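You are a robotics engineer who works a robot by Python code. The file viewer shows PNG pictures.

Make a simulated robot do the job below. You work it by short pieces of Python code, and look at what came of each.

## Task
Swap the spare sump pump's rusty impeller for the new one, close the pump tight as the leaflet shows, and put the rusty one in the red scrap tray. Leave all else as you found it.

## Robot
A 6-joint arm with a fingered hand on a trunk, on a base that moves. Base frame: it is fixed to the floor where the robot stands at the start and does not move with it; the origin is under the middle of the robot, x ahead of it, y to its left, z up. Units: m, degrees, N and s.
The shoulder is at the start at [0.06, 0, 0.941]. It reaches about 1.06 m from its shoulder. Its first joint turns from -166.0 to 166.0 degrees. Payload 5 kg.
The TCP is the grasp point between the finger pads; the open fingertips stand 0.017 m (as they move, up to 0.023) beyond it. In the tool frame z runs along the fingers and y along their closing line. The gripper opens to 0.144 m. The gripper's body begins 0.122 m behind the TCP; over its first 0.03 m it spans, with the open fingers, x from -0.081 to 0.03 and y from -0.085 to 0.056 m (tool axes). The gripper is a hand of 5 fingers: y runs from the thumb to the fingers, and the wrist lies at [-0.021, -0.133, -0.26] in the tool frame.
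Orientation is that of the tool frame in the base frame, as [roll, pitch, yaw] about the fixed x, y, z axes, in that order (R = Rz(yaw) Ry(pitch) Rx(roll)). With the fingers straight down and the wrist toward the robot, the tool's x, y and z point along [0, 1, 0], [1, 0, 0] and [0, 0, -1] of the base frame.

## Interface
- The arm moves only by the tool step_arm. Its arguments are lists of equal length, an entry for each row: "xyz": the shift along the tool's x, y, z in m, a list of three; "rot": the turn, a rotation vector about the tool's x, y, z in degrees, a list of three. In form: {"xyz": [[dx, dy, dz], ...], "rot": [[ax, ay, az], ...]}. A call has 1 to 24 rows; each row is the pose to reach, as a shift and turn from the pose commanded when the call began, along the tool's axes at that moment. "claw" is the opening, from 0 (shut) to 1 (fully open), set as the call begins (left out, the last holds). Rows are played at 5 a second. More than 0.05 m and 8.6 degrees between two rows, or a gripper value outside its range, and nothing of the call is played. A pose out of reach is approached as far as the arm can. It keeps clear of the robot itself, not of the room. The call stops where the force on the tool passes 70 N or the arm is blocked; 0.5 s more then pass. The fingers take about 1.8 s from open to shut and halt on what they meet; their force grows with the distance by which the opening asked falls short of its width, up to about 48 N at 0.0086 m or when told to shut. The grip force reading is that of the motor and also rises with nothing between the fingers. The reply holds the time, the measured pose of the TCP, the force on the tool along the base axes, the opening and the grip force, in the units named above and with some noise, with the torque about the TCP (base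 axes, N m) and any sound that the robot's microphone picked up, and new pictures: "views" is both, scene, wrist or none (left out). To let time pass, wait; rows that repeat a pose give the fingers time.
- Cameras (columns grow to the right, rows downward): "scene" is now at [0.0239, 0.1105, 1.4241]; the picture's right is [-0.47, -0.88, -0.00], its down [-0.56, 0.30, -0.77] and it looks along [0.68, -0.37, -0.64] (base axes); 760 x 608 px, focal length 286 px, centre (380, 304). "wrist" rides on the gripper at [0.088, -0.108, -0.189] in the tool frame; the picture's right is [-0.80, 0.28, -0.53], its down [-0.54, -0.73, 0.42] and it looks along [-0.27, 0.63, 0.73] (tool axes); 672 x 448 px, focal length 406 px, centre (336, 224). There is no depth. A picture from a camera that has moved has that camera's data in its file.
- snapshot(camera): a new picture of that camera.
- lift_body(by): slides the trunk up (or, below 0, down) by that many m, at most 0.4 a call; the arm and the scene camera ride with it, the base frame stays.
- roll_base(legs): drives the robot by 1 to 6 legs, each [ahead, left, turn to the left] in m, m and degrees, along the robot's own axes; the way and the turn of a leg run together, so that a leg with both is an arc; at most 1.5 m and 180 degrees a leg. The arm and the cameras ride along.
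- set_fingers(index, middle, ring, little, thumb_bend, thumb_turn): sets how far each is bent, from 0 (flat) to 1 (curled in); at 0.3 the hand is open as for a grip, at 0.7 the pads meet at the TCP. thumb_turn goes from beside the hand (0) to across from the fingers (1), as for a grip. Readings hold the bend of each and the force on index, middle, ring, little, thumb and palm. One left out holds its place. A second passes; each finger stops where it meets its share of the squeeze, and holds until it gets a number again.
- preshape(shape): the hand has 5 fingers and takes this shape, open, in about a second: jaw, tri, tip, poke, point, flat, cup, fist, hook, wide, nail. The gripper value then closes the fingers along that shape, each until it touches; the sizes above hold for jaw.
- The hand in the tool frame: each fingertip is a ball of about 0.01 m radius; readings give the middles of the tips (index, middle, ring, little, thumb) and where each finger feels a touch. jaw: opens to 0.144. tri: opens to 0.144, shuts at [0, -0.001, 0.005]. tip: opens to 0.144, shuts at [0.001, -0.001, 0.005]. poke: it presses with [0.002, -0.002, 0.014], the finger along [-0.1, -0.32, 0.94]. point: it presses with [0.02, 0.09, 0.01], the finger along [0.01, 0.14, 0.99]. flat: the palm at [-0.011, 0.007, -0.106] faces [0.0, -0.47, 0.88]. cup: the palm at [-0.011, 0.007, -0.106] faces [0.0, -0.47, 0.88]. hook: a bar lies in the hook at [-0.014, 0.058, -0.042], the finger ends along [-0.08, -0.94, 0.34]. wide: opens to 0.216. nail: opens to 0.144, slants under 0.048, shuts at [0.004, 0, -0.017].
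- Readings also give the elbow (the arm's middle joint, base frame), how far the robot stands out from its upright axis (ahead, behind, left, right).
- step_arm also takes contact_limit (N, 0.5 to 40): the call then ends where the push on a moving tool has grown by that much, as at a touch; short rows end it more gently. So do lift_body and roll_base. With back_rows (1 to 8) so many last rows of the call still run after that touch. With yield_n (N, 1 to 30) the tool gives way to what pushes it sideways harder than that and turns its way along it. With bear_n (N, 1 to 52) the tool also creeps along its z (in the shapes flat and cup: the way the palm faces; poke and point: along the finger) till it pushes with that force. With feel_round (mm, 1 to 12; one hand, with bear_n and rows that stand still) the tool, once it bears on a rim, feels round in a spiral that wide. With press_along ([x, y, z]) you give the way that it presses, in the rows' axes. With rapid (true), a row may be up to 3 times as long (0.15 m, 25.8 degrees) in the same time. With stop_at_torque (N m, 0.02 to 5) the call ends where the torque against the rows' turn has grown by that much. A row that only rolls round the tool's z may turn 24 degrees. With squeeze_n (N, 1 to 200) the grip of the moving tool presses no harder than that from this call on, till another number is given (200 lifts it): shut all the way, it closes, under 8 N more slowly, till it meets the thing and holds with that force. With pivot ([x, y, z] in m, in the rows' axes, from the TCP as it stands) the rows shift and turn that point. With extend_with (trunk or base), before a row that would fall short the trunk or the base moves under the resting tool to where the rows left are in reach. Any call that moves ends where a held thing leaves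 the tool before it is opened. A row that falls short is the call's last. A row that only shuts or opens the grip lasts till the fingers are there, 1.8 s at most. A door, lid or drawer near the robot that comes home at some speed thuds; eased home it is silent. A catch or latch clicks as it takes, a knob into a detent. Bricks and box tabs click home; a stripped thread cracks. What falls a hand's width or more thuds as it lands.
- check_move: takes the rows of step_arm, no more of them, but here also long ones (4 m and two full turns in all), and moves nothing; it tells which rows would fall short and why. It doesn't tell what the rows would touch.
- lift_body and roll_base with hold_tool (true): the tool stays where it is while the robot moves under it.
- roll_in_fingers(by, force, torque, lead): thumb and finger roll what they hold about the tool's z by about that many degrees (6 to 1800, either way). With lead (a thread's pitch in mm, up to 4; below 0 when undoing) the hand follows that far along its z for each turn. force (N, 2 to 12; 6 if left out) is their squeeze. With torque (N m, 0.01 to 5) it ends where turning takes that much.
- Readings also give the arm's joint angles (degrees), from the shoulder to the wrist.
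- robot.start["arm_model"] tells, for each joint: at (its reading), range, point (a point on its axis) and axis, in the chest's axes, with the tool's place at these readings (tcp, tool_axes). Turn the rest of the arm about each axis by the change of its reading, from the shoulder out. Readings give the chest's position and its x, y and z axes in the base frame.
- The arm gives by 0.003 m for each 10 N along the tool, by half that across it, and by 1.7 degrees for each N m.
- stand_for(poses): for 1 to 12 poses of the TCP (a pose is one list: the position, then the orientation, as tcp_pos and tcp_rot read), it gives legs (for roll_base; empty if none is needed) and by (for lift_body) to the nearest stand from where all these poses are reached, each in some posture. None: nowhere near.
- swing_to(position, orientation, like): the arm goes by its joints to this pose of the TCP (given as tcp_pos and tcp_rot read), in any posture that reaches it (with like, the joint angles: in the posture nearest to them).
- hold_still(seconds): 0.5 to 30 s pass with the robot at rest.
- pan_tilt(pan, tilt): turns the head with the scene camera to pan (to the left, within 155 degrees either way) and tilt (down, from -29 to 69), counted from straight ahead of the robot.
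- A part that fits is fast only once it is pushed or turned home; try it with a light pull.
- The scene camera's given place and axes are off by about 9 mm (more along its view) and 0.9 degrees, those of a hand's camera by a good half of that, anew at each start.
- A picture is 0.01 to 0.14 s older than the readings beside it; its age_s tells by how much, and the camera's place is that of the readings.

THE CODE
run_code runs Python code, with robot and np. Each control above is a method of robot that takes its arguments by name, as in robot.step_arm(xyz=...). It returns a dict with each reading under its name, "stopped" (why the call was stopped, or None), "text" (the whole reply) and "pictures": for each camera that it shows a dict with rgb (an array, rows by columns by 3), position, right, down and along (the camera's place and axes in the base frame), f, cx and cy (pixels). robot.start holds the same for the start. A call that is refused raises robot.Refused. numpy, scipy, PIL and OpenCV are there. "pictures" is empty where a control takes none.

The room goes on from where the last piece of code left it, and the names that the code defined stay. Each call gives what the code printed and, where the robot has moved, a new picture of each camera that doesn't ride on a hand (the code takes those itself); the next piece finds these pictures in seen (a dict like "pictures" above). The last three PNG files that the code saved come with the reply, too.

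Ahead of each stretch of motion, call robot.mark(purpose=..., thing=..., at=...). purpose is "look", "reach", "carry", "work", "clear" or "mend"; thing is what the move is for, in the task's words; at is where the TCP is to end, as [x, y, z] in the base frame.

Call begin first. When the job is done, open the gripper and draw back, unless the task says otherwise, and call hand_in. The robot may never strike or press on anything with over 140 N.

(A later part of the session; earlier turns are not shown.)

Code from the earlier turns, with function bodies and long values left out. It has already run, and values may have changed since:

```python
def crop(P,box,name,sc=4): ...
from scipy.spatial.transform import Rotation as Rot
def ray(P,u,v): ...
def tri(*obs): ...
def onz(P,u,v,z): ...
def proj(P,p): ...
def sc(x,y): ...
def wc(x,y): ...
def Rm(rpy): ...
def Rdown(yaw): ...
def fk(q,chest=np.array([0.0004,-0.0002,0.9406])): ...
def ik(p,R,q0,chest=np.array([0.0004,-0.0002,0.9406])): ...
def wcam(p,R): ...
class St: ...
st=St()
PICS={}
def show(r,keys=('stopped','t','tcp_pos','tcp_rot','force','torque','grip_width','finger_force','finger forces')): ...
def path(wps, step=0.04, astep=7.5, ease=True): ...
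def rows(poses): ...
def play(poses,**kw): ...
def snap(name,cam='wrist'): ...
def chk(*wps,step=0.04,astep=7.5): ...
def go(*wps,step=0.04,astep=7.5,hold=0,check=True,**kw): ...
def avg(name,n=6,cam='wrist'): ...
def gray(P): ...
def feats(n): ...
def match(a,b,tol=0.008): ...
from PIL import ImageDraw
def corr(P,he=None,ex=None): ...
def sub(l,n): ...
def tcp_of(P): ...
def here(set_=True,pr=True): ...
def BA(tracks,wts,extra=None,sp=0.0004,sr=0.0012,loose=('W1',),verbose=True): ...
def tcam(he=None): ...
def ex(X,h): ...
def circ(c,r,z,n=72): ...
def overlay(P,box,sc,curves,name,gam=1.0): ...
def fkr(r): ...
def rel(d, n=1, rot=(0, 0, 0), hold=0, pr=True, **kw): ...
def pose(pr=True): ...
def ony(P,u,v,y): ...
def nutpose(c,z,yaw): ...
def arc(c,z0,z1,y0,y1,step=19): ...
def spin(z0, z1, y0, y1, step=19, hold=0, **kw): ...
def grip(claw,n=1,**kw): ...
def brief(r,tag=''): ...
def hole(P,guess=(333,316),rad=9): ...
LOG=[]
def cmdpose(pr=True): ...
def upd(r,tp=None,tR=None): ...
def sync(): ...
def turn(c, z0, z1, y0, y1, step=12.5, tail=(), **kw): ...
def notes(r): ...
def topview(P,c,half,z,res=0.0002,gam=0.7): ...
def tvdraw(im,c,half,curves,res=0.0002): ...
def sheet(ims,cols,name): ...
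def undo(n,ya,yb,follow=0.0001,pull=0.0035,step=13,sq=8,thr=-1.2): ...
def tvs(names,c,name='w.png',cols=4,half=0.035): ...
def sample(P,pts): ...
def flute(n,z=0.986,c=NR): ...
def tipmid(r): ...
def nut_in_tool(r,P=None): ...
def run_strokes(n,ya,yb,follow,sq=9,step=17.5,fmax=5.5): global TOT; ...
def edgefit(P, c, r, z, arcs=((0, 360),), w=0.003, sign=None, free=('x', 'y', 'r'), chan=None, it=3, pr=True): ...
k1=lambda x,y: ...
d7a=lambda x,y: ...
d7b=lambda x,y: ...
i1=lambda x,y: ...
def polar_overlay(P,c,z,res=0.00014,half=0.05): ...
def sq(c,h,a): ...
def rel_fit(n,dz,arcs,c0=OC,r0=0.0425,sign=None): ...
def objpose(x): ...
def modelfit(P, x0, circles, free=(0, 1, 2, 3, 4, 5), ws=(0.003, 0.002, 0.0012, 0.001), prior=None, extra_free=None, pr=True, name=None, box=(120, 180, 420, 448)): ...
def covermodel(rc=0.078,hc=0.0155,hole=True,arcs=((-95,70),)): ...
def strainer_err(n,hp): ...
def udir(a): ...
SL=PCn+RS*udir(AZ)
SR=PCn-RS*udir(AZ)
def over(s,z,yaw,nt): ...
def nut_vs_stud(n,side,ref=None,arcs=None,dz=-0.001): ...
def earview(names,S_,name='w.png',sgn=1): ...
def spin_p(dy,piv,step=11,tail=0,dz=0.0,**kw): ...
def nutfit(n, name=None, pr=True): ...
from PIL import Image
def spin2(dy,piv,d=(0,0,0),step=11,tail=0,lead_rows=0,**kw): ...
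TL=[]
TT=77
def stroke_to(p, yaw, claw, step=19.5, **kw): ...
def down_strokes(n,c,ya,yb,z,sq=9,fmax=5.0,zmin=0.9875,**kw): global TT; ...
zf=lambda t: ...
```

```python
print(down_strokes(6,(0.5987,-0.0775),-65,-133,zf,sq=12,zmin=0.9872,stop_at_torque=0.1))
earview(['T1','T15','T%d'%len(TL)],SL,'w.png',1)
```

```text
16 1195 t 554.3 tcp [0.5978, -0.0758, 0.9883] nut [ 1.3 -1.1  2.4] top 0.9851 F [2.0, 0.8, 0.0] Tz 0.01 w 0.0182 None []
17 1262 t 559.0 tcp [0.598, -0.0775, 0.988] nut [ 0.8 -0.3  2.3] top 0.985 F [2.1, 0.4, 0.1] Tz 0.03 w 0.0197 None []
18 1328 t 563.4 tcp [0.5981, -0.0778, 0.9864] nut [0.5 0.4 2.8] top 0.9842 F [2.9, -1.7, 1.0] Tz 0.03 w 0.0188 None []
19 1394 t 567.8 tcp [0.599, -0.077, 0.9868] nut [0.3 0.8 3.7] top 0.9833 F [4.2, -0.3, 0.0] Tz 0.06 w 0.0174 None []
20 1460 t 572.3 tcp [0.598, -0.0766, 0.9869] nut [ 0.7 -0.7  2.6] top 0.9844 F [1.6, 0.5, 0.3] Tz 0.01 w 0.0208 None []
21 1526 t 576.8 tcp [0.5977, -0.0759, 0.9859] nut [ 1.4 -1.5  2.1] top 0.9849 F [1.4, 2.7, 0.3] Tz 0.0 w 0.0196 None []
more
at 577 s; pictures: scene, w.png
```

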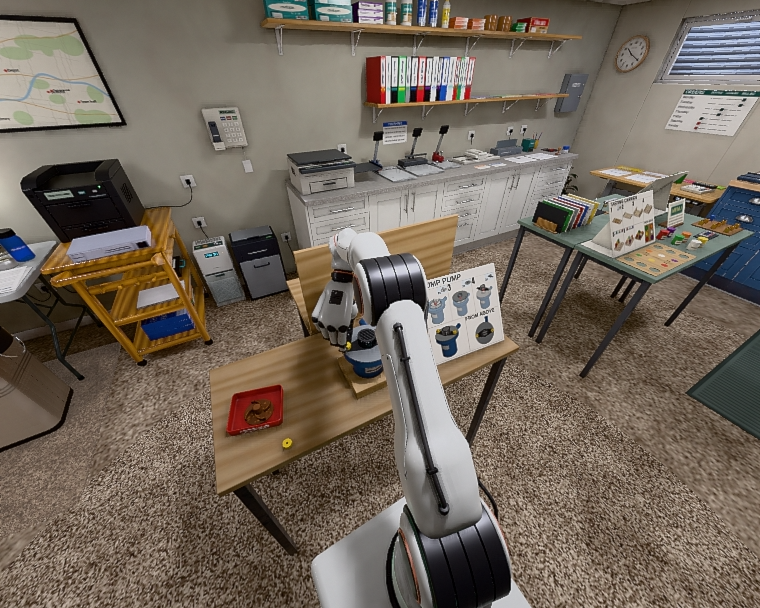

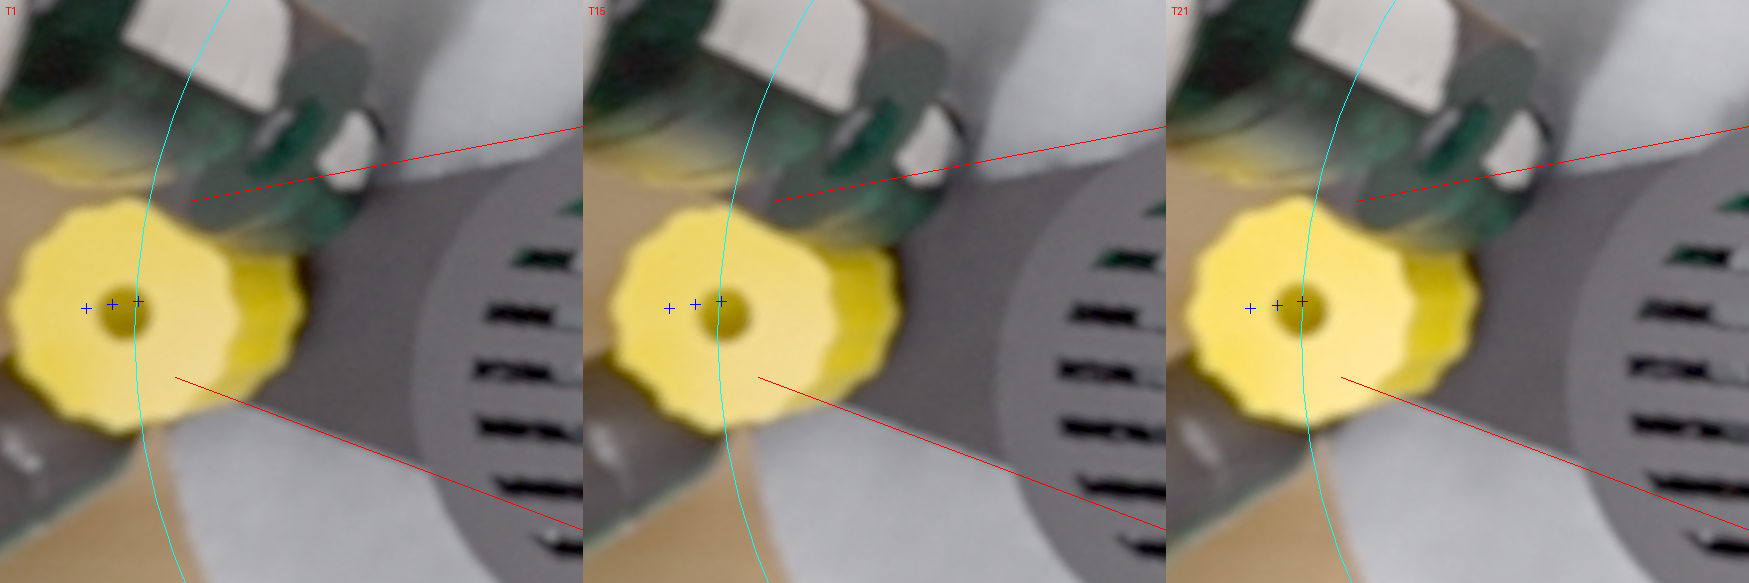

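```python
print([(i+1,l[0]) for i,l in enumerate(LOG)])
print([k for k in PICS if k[0] in 'GL'])
avg('T21a',6)
earview(['G20','G21','G22','T21a','T19','T17'],SL,'w.png',1)
```

```text
[(1, 60), (2, 60), (3, 60), (4, 60), (5, 63), (6, 63), (7, 63), (8, 63), (9, 63), (10, 63), (11, 63), (12, 63), (13, 63), (14, 63), (15, 63), (16, 63), (17, 63), (18, 63), (19, 63), (20, 96), (21, 96), (22, 96), (23, 96), (24, 70), (25, 70), (26, 70), (27, 70), (28, 75), (29, 75), (30, 75), (31, 75), (32, 75), (33, 75), (34, 75), (35, 75), (36, 75)]
['G5', 'G6', 'G7', 'G8', 'G9', 'G10', 'G11', 'G12', 'G13', 'G14', 'G15', 'G16', 'G17', 'G18', 'G19', 'L1', 'G20', 'G21', 'G22', 'G23', 'L2', 'G24', 'G25', 'G26', 'G27', 'G28', 'G29', 'G30', 'G31', 'G32', 'G33', 'G34', 'G35', 'G36', 'L3']
pose spread [0. 0. 0.]
at 577 s; pictures: w.png
```

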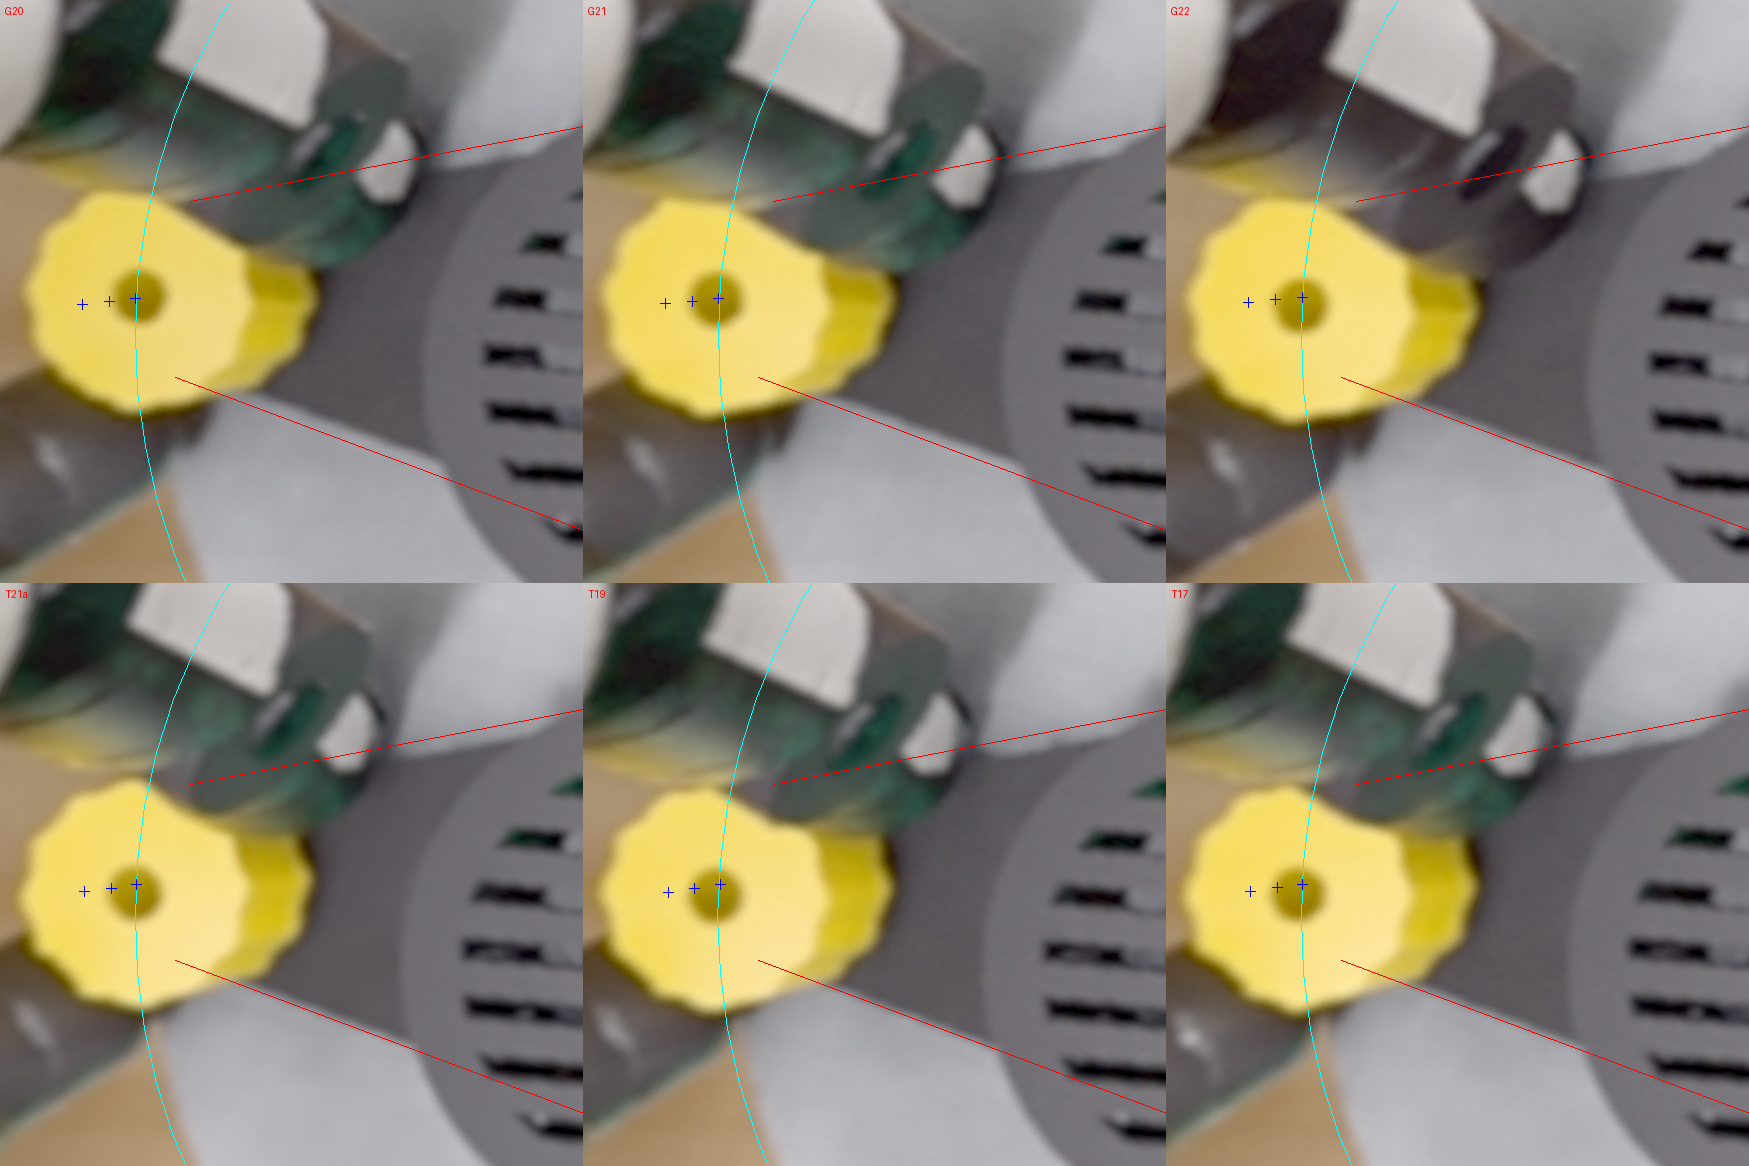

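```python
print(down_strokes(3,(0.5988,-0.0774),-65,-133,zf,sq=12,zmin=0.9868,stop_at_torque=0.1))
earview(['T17','T21','T%d'%len(TL)],SL,'w.png',1)
```

```text
22 1592 t 581.4 tcp [0.5983, -0.0773, 0.987] nut [0.1 0.6 3.7] top 0.9829 F [0.5, -1.1, -0.3] Tz 0.04 w 0.0198 None []
cmd [ 0.5988 -0.0763  0.9864] [-179.97   -0.56 -133.03] res 0.001
23 1658 t 586.3 tcp [0.599, -0.0764, 0.9874] nut [ 0.7 -0.7  3.2] top 0.9834 F [1.9, -0.2, -0.6] Tz 0.15 w 0.0172 stopped in row 5: the torque grew by the amount asked; the commanded pose is now the measured one []
stop
at 586 s; pictures: scene, w.png
```

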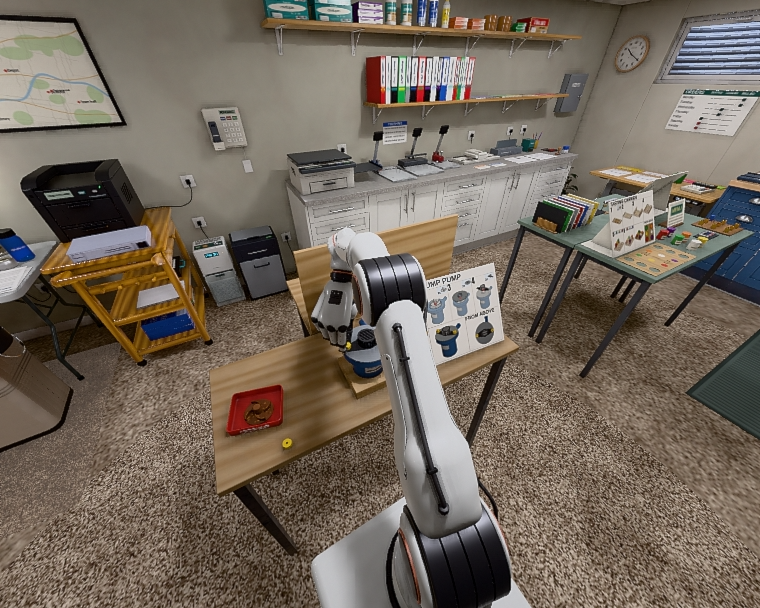

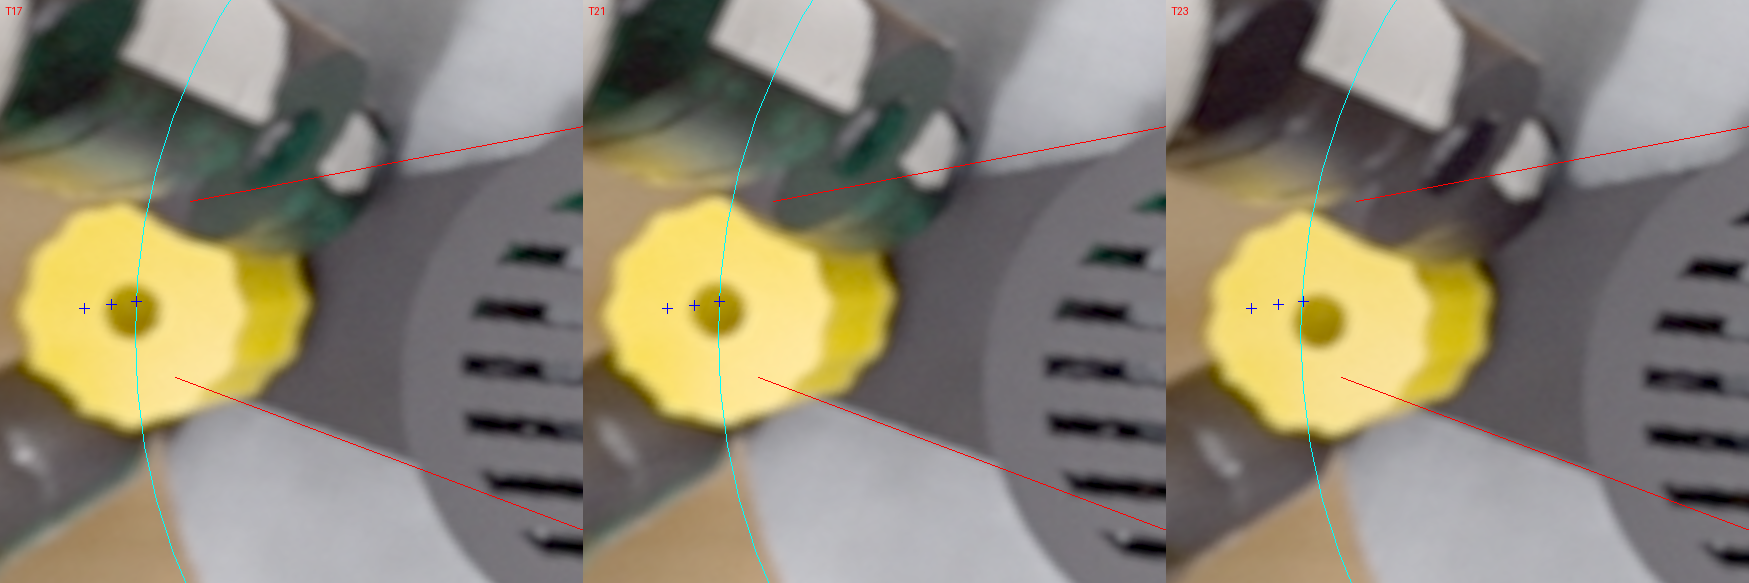

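```python
r=stroke_to([0.5986,-0.0775,0.9866],-95,0.23);brief(r)
snap('U0')
r=grip(0,1,squeeze_n=22);brief(r);snap('U1')
r=stroke_to([0.5986,-0.0775,0.9866],-128,0,step=2.2,squeeze_n=22,stop_at_torque=0.22);brief(r);print(notes(r));avg('U2',4)
earview(['U0','U1','U2'],SL,'w.png',1)
```

```text
t 588.2 None [0.5979, -0.0785, 0.9851] [-179.9, 0.2, -95.1] F [0.2, 0.0, -0.6] T [-0.01, 0.01, -0.01] w 0.0323 ff 0.0 0.0 None []
 t 589.7 None [0.5982, -0.0757, 0.9853] [-179.9, 0.0, -95.2] F [-0.42, 0.9, 0.15] T [0.01, 0.04, -0.06] w 0.0205 ff 19.1 19.1 [[0.0022, 0.0107, 0.0061], None, None, None, [-0.0004, -0.0128, 0.0042]] []
 t 594.8 None [0.5986, -0.0758, 0.985] [180.0, -0.1, -127.8] F [2.1, 0.8, -0.7] T [-0.01, 0.02, 0.25] w 0.02 ff 20.3 21.6 [[-0.0006, 0.0108, 0.0054], None, None, None, [0.0023, -0.0134, 0.0042]] []
[]
pose spread [0. 0. 0.]
at 595 s; pictures: scene, w.png
```

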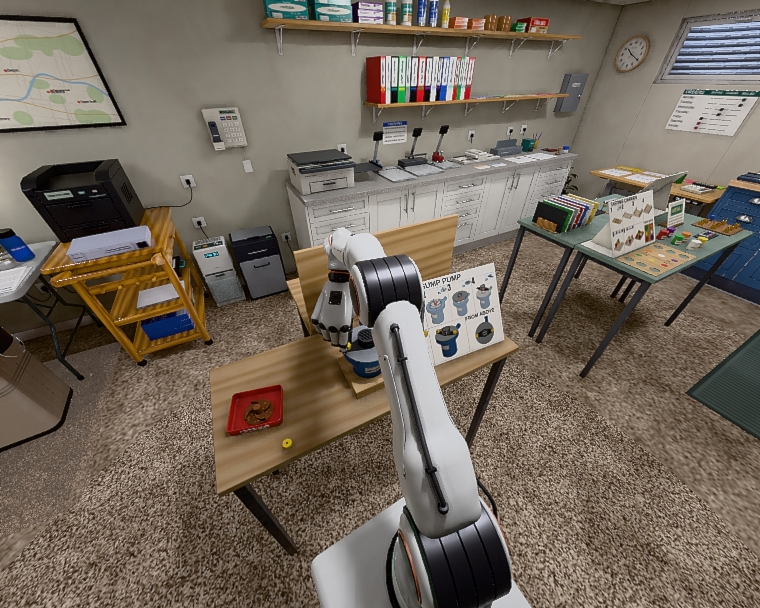

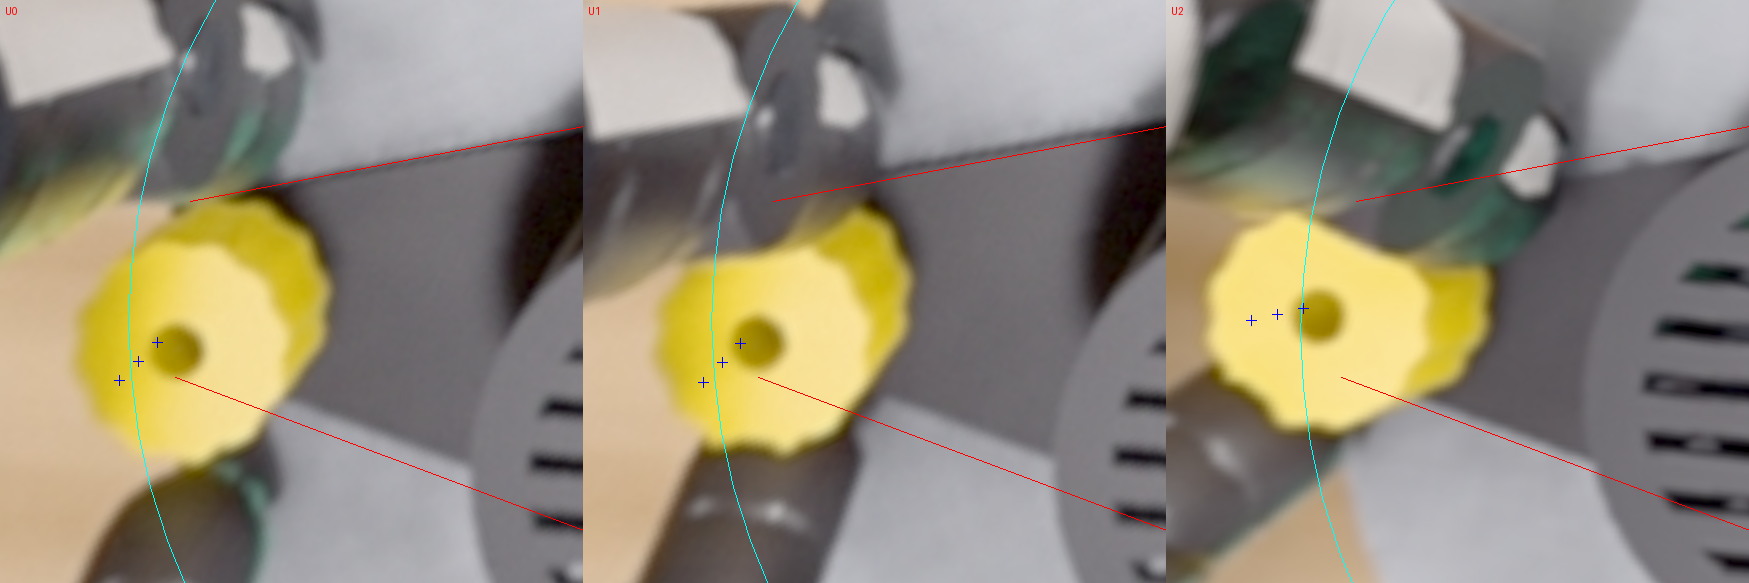

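```python
print(st.last['text'])
ims=[]
for n in ['T21','T22','T23','U0','U1','U2']:
    P=corr(PICS[n]);h=hole(PICS[n]);c=onz(P,*h,0.984)
    im=topview(P,c[:2],0.016,0.984,res=0.00006,gam=0.8);d=ImageDraw.Draw(im);W_=im.size[0]/2
    for a in range(0,360,30): d.line([(W_+150*np.cos(np.radians(a)),W_+150*np.sin(np.radians(a))),(W_+260*np.cos(np.radians(a)),W_+260*np.sin(np.radians(a)))],fill='red')
    d.text((5,5),n,fill='red');ims.append(im)
sheet(ims,3,'f.png')
```

```text
t: 594.8
tcp_pos: [0.5986, -0.0758, 0.985]
tcp_rot: [180.0, -0.1, -127.8]
force: [2.1, 0.8, -0.7]
torque: [-0.01, 0.02, 0.25]
grip_width: 0.02
finger_force: 22.2
shape: tip
bend: [0.65, 1.0, 1.0, 1.0, 0.64, 1.0]
finger forces: [20.3, 0.1, 0.0, 0.0, 21.6, 0.1]
fingertips: [[0.0007, 0.0184, 0.0053], [-0.0127, -0.0029, -0.083], [-0.0358, -0.0062, -0.0938], [-0.0525, -0.0078, -0.0999], [0.0018, -0.0221, 0.004]]
touch: [[-0.0006, 0.0108, 0.0054], -, -, -, [0.0023, -0.0134, 0.0042]]
joint angles: [12.2, 44.4, 0.0, 67.7, -29.8, 127.1, 158.9]
elbow: [0.3301, -0.0582, 1.3647]
joints allow a turn about the tool's z of: [10.0, -190.0]
trunk travel left (down, up): [-0.55, 0.04]
robot x, y, heading: [-0.0035, 0.0002, -0.0]
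stands out: [0.783, 0.319, 0.319, 0.319]
chest position: [0.0016, -0.0009, 1.1405]
chest axes: [[1.0, 0.0, -0.0017], [0.0, 1.0, -0.0001], [0.0017, 0.0001, 1.0]]
head pan, tilt: [-28.3, 39.5]
at 595 s; pictures: f.png
```

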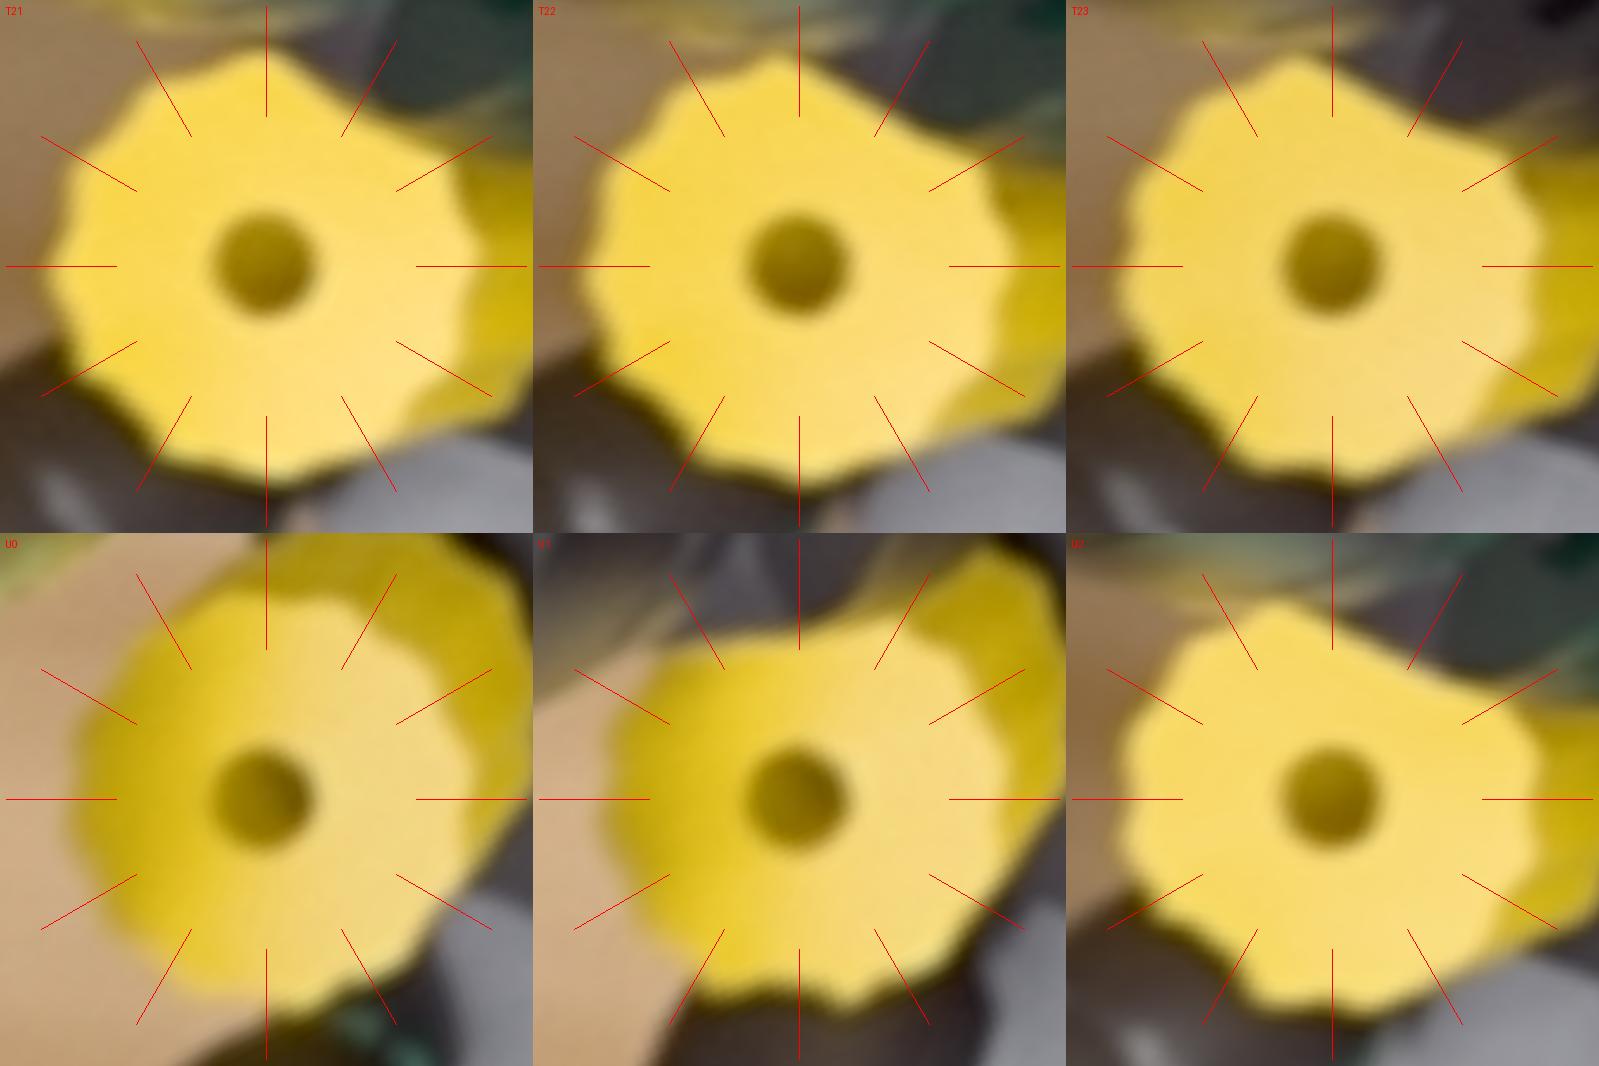

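```python
def flute2(n,a0,a1,z=0.984,sign=None):
    P=corr(PICS[n]);h=hole(PICS[n]);c=onz(P,*h,z)
    a=np.radians(np.arange(a0,a1,1.0));rr=np.arange(0.010,0.0150,0.00005)
    pts=np.stack([c[0]+np.outer(np.cos(a),rr),c[1]+np.outer(np.sin(a),rr),np.full((len(a),len(rr)),z)],-1)
    s=sample(P,pts);g=np.linalg.norm(np.gradient(s,axis=1),axis=-1)**3
    rad=(g*rr).sum(1)/g.sum(1)
    t=(a-a.mean());A=np.c_[np.ones_like(a),t,t**2,np.cos(12*a),np.sin(12*a)];co=np.linalg.lstsq(A,rad,rcond=None)[0]
    return round(np.degrees(np.arctan2(co[4],co[3]))/12%30,1),round(np.hypot(co[3],co[4])*1000,2),round(rad.mean()*1000,1)
for n in ['T17','T18','T19','T20','T21','T22','T23','U0','U1','U2']:
    print(n,flute2(n,25,115),flute2(n,-130,-65),tcp_of(PICS[n])[0],Rot.from_matrix(tcp_of(PICS[n])[1]).as_euler('xyz',degrees=True)[2].round(1))
```

```text
T17 (np.float64(29.5), np.float64(0.33), np.float64(12.4)) (np.float64(29.7), np.float64(0.29), np.float64(12.4)) [ 0.5977 -0.076   0.9867] -133.1
T18 (np.float64(28.0), np.float64(0.31), np.float64(12.4)) (np.float64(28.0), np.float64(0.29), np.float64(12.3)) [ 0.597  -0.0767  0.9845] -133.1
T19 (np.float64(27.1), np.float64(0.36), np.float64(12.5)) (np.float64(27.8), np.float64(0.31), np.float64(12.4)) [ 0.5978 -0.0754  0.9858] -132.9
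T20 (np.float64(29.0), np.float64(0.34), np.float64(12.5)) (np.float64(29.0), np.float64(0.28), np.float64(12.4)) [ 0.5978 -0.0747  0.9857] -133.3
T21 (np.float64(2.4), np.float64(0.34), np.float64(12.5)) (np.float64(4.2), np.float64(0.29), np.float64(12.4)) [ 0.5973 -0.0748  0.9862] -133.1
T22 (np.float64(3.7), np.float64(0.34), np.float64(12.5)) (np.float64(3.4), np.float64(0.28), np.float64(12.4)) [ 0.5977 -0.0764  0.9866] -133.2
T23 (np.float64(8.8), np.float64(0.32), np.float64(12.4)) (np.float64(12.1), np.float64(0.31), np.float64(12.4)) [ 0.5959 -0.0763  0.9851] -132.9
U0 (np.float64(7.4), np.float64(0.22), np.float64(11.8)) (np.float64(19.8), np.float64(0.39), np.float64(12.6)) [ 0.5962 -0.078   0.9853] -95.0
U1 (np.float64(17.1), np.float64(0.1), np.float64(12.0)) (np.float64(20.6), np.float64(0.4), np.float64(12.9)) [ 0.5978 -0.0772  0.9858] -95.2
U2 (np.float64(13.7), np.float64(0.31), np.float64(12.4)) (np.float64(15.8), np.float64(0.25), np.float64(12.5)) [ 0.5973 -0.0765  0.985 ] -127.6
at 595 s; pictures: none, as the robot has not moved
```

```python
robot.mark(purpose='clear',thing='left thumb nut',at=[0.5986,-0.0775,1.02])
r=grip(0.255,1)
robot.mark(purpose='reach',thing='second thumb nut',at=[0.4813,0.1696,0.8376])
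r=go(([0.5986,-0.0775,1.005],-127),([0.585,-0.04,1.02],-112),([0.51,0.11,0.97],-50),([0.4813,0.1696,0.89],-22),([0.4813,0.1696,0.855],-20),hold=1)
P=avg('V1',5);Pc=corr(P)
g=proj(Pc,[0.4813,0.1686,0.8335]).round();h=hole(P,g);w=onz(Pc,*h,0.8335);tp,tR=tcp_of(P)
print(g,h,w,tp,'nut in tool',tR.T@(w-tp));brief(r)
Image.fromarray(np.clip(P['rgb'],0,255).astype(np.uint8)).resize((1344,896),Image.LANCZOS).save('v1.png')
```

```text
{'stopped': None, 't': 601.0, 'tcp_pos': [0.4796, 0.1695, 0.8558], 'tcp_rot': [-180.0, 0.1, -20.0], 'force': [0.2, -0.1, -0.7], 'torque': [0.02, 0.03, 0.02], 'grip_width': 0.038, 'finger_force': 0.0, 'finger forces': [0.0, 0.0, 0.0, 0.0, 0.0, 0.0]}
pose spread [0. 0. 0.]
[314. 322.] [314.0691 320.3203] [0.4816 0.1677 0.8335] [0.4805 0.1697 0.8539] nut in tool [0.0016 0.0015 0.0204]
 t 601.0 None [0.4796, 0.1695, 0.8558] [-180.0, 0.1, -20.0] F [0.2, -0.1, -0.7] T [0.02, 0.03, 0.02] w 0.038 ff 0.0 0.0 None []
at 601 s; pictures: scene, v1.png
```

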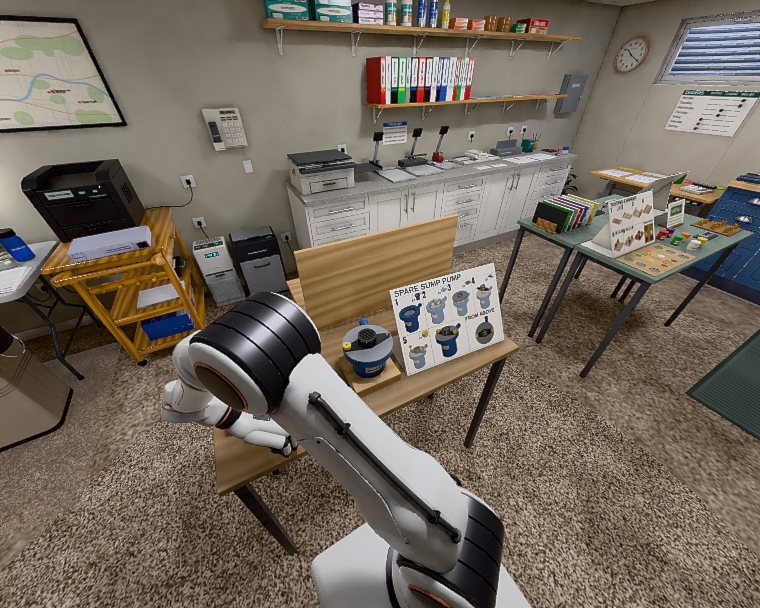

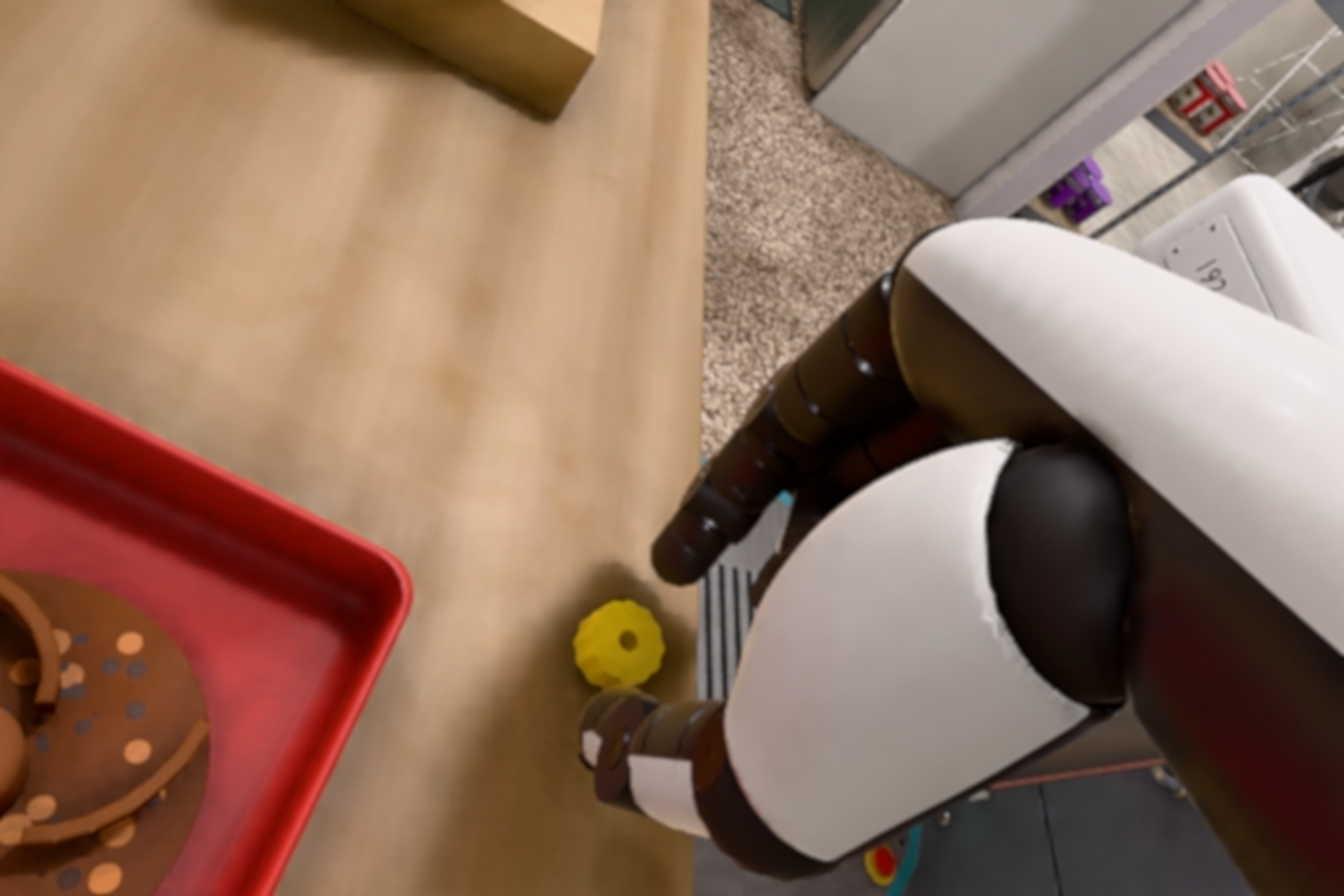

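```python
r=go(([0.4807,0.1676,0.842],-20),check=False)
r=rel([0,0,-0.007],5,pr=False,contact_limit=2.5);brief(r)
r=grip(0,6,squeeze_n=9,bear_n=3);brief(r);sync()
P=avg('V2',4);print(nut_in_tool(r,P))
```

```text
{'stopped': None, 't': 601.7, 'tcp_pos': [0.4787, 0.167, 0.8431], 'tcp_rot': [-180.0, 0.1, -20.0], 'force': [-0.1, 0.2, 0.0], 'torque': [0.0, -0.02, 0.0], 'grip_width': 0.038, 'finger_force': 0.0, 'finger forces': [0.0, 0.0, 0.0, 0.0, 0.0, 0.1]}
 t 603.4 stopped in row 5: the force on the tool changed by as much as was asked; the commanded pose now lies on the row's line, as far along as the tool got [0.4804, 0.1682, 0.8372] [-180.0, 0.1, -20.0] F [-0.7, 0.6, 0.7] T [-0.02, 0.01, -0.02] w 0.038 ff 0.7 0.0 [[0.0038, 0.0311, 0.0177], None, None, None, None] []
 t 606.1 None [0.4797, 0.1679, 0.8387] [179.9, 0.1, -20.1] F [-0.99, 0.27, 2.93] T [-0.03, 0.01, 0.0] w 0.0227 ff 9.9 7.4 [[0.0021, 0.0131, 0.009], None, None, None, [0.0011, -0.0136, 0.0045]] []
cmd [0.4802 0.1677 0.8363] [179.94  -0.1  -20.01] res 0.0009
pose spread [0. 0. 0.]
(array([ 0.0007, -0.0013,  0.0036]), array([328.5705, 317.7381]))
at 606 s; pictures: scene
```

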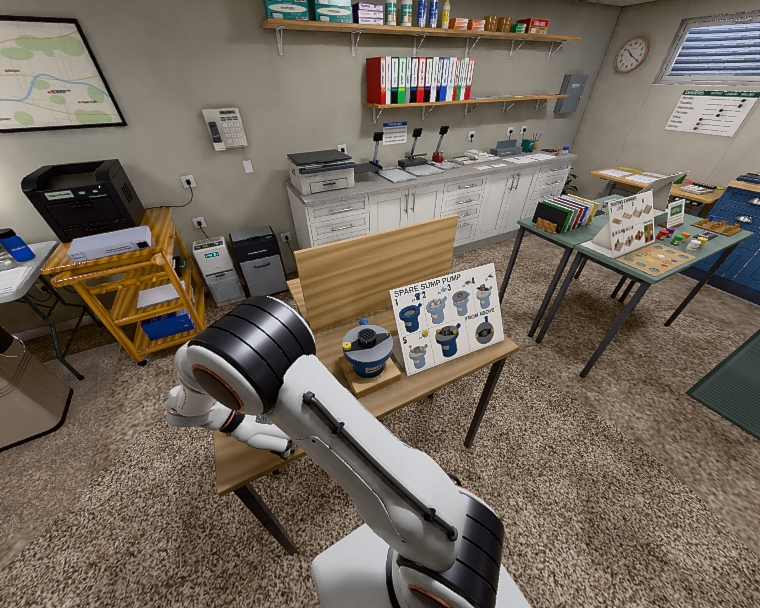

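```python
robot.mark(purpose='carry',thing='second thumb nut',at=[0.5868,-0.2105,0.9925])
r=rel([0,0,0.014],2,pr=False);brief(r)
nt,h=nut_in_tool(r);print(nt,h)
assert r['grip_width']>0.016
pR,RR=over(SR,1.022,-40,nt);print(pR)
r=go(([0.483,0.16,0.90],-21),([0.505,0.07,1.01],-27),([0.54,-0.04,1.04],-33),([0.578,-0.18,1.04],-39),([pR[0],pR[1],1.032],-40),(pR,-40),hold=1)
P=avg('V3',8);print(nut_in_tool(r,P),tcp_of(P)[0]);brief(r)
Image.fromarray(np.clip(P['rgb'],0,255).astype(np.uint8)).resize((1344,896),Image.LANCZOS).save('v1.png')
earview(['V3','E17','E18'],SR,'w.png',-1)
```

```text
t 607.0 None [0.4804, 0.1682, 0.8493] [-180.0, 0.1, -20.0] F [-0.9, 0.6, -0.4] T [0.01, -0.05, 0.04] w 0.022 ff 7.2 7.1 [[0.0015, 0.0105, 0.0049], None, None, None, [0.0009, -0.0144, 0.0041]] []
[ 0.0008 -0.0013  0.0036] [328.5467 317.7361]
[ 0.5859 -0.2111  1.022 ]
{'stopped': None, 't': 611.1, 'tcp_pos': [0.586, -0.2104, 1.0222], 'tcp_rot': [179.9, 0.1, -39.9], 'force': [-0.4, -0.3, -0.4], 'torque': [-0.02, 0.02, 0.0], 'grip_width': 0.0203, 'finger_force': 9.0, 'finger forces': [8.1, 0.0, 0.0, 0.0, 8.0, 0.0]}
pose spread [0. 0. 0.]
(array([ 0.0015, -0.0012,  0.0037]), array([327.4798, 317.052 ])) [ 0.5847 -0.2106  1.021 ]
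 t 611.1 None [0.586, -0.2104, 1.0222] [179.9, 0.1, -39.9] F [-0.4, -0.3, -0.4] T [-0.02, 0.02, 0.0] w 0.0203 ff 8.1 8.0 [[0.0016, 0.0112, 0.0063], None, None, None, [0.0015, -0.0131, 0.0036]] []
at 611 s; pictures: scene, v1.png, w.png
```

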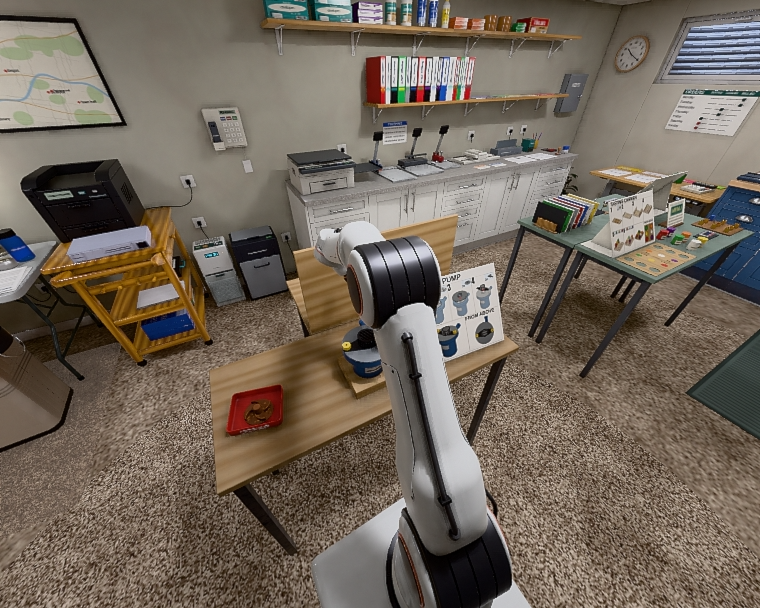

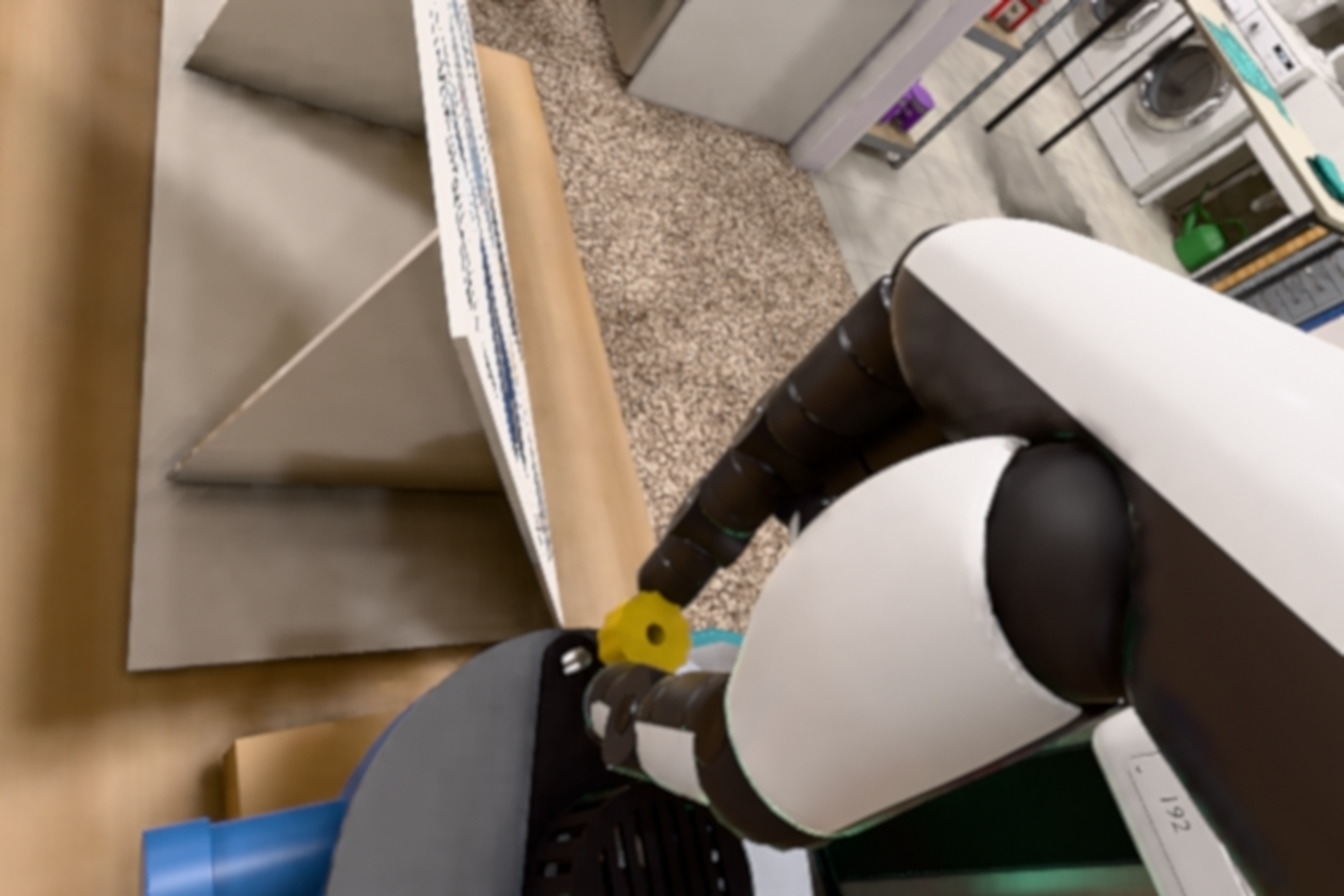

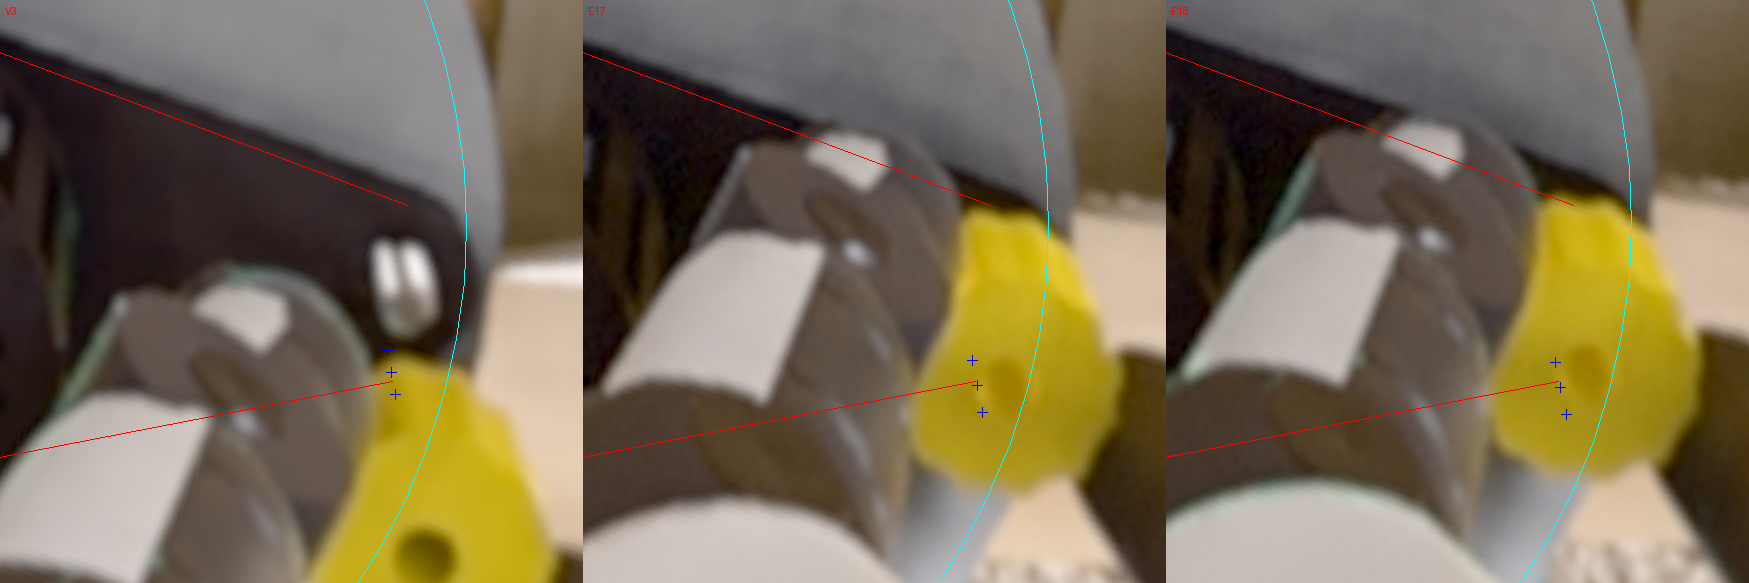

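```python
Pc=corr(PICS['V3'])
c0=np.array([0.586,-0.213])
im=topview(Pc,c0,0.012,0.979,res=0.00003,gam=0.6);d=ImageDraw.Draw(im)
for k in range(-10,11,2):
    u=400+k/0.03;d.line([(u,0),(u,12)],fill='red');d.text((u-10,14),'%.0f'%(c0[1]*1000-k),fill='red');d.line([(0,u),(12,u)],fill='red');d.text((14,u-5),'%.0f'%(c0[0]*1000-k),fill='red')
im.save('s.png')
a=np.clip(PICS['V3']['rgb'],0,255).astype(np.uint8)
im=Image.fromarray((255*(a/255.)**0.6).astype(np.uint8)).crop((265,285,355,355)).resize((1260,980),Image.BICUBIC);im.save('c.png')
tp,tR=tcp_of(PICS['V3']);nt,h=nut_in_tool(st.last,PICS['V3']);print(tp,tp+tR@nt,Pc['position'],st.p,st.last['fingertips'])
```

```text
[ 0.5847 -0.2106  1.021 ] [ 0.5866 -0.2106  1.0173] [ 0.72   -0.1837  1.2085] [ 0.5859 -0.2111  1.022 ] [[0.0009, 0.0179, 0.0053], [-0.0121, -0.0035, -0.0832], [-0.0365, -0.006, -0.0926], [-0.0513, -0.0077, -0.0998], [0.0004, -0.0227, 0.0039]]
at 611 s; pictures: s.png, c.png
```

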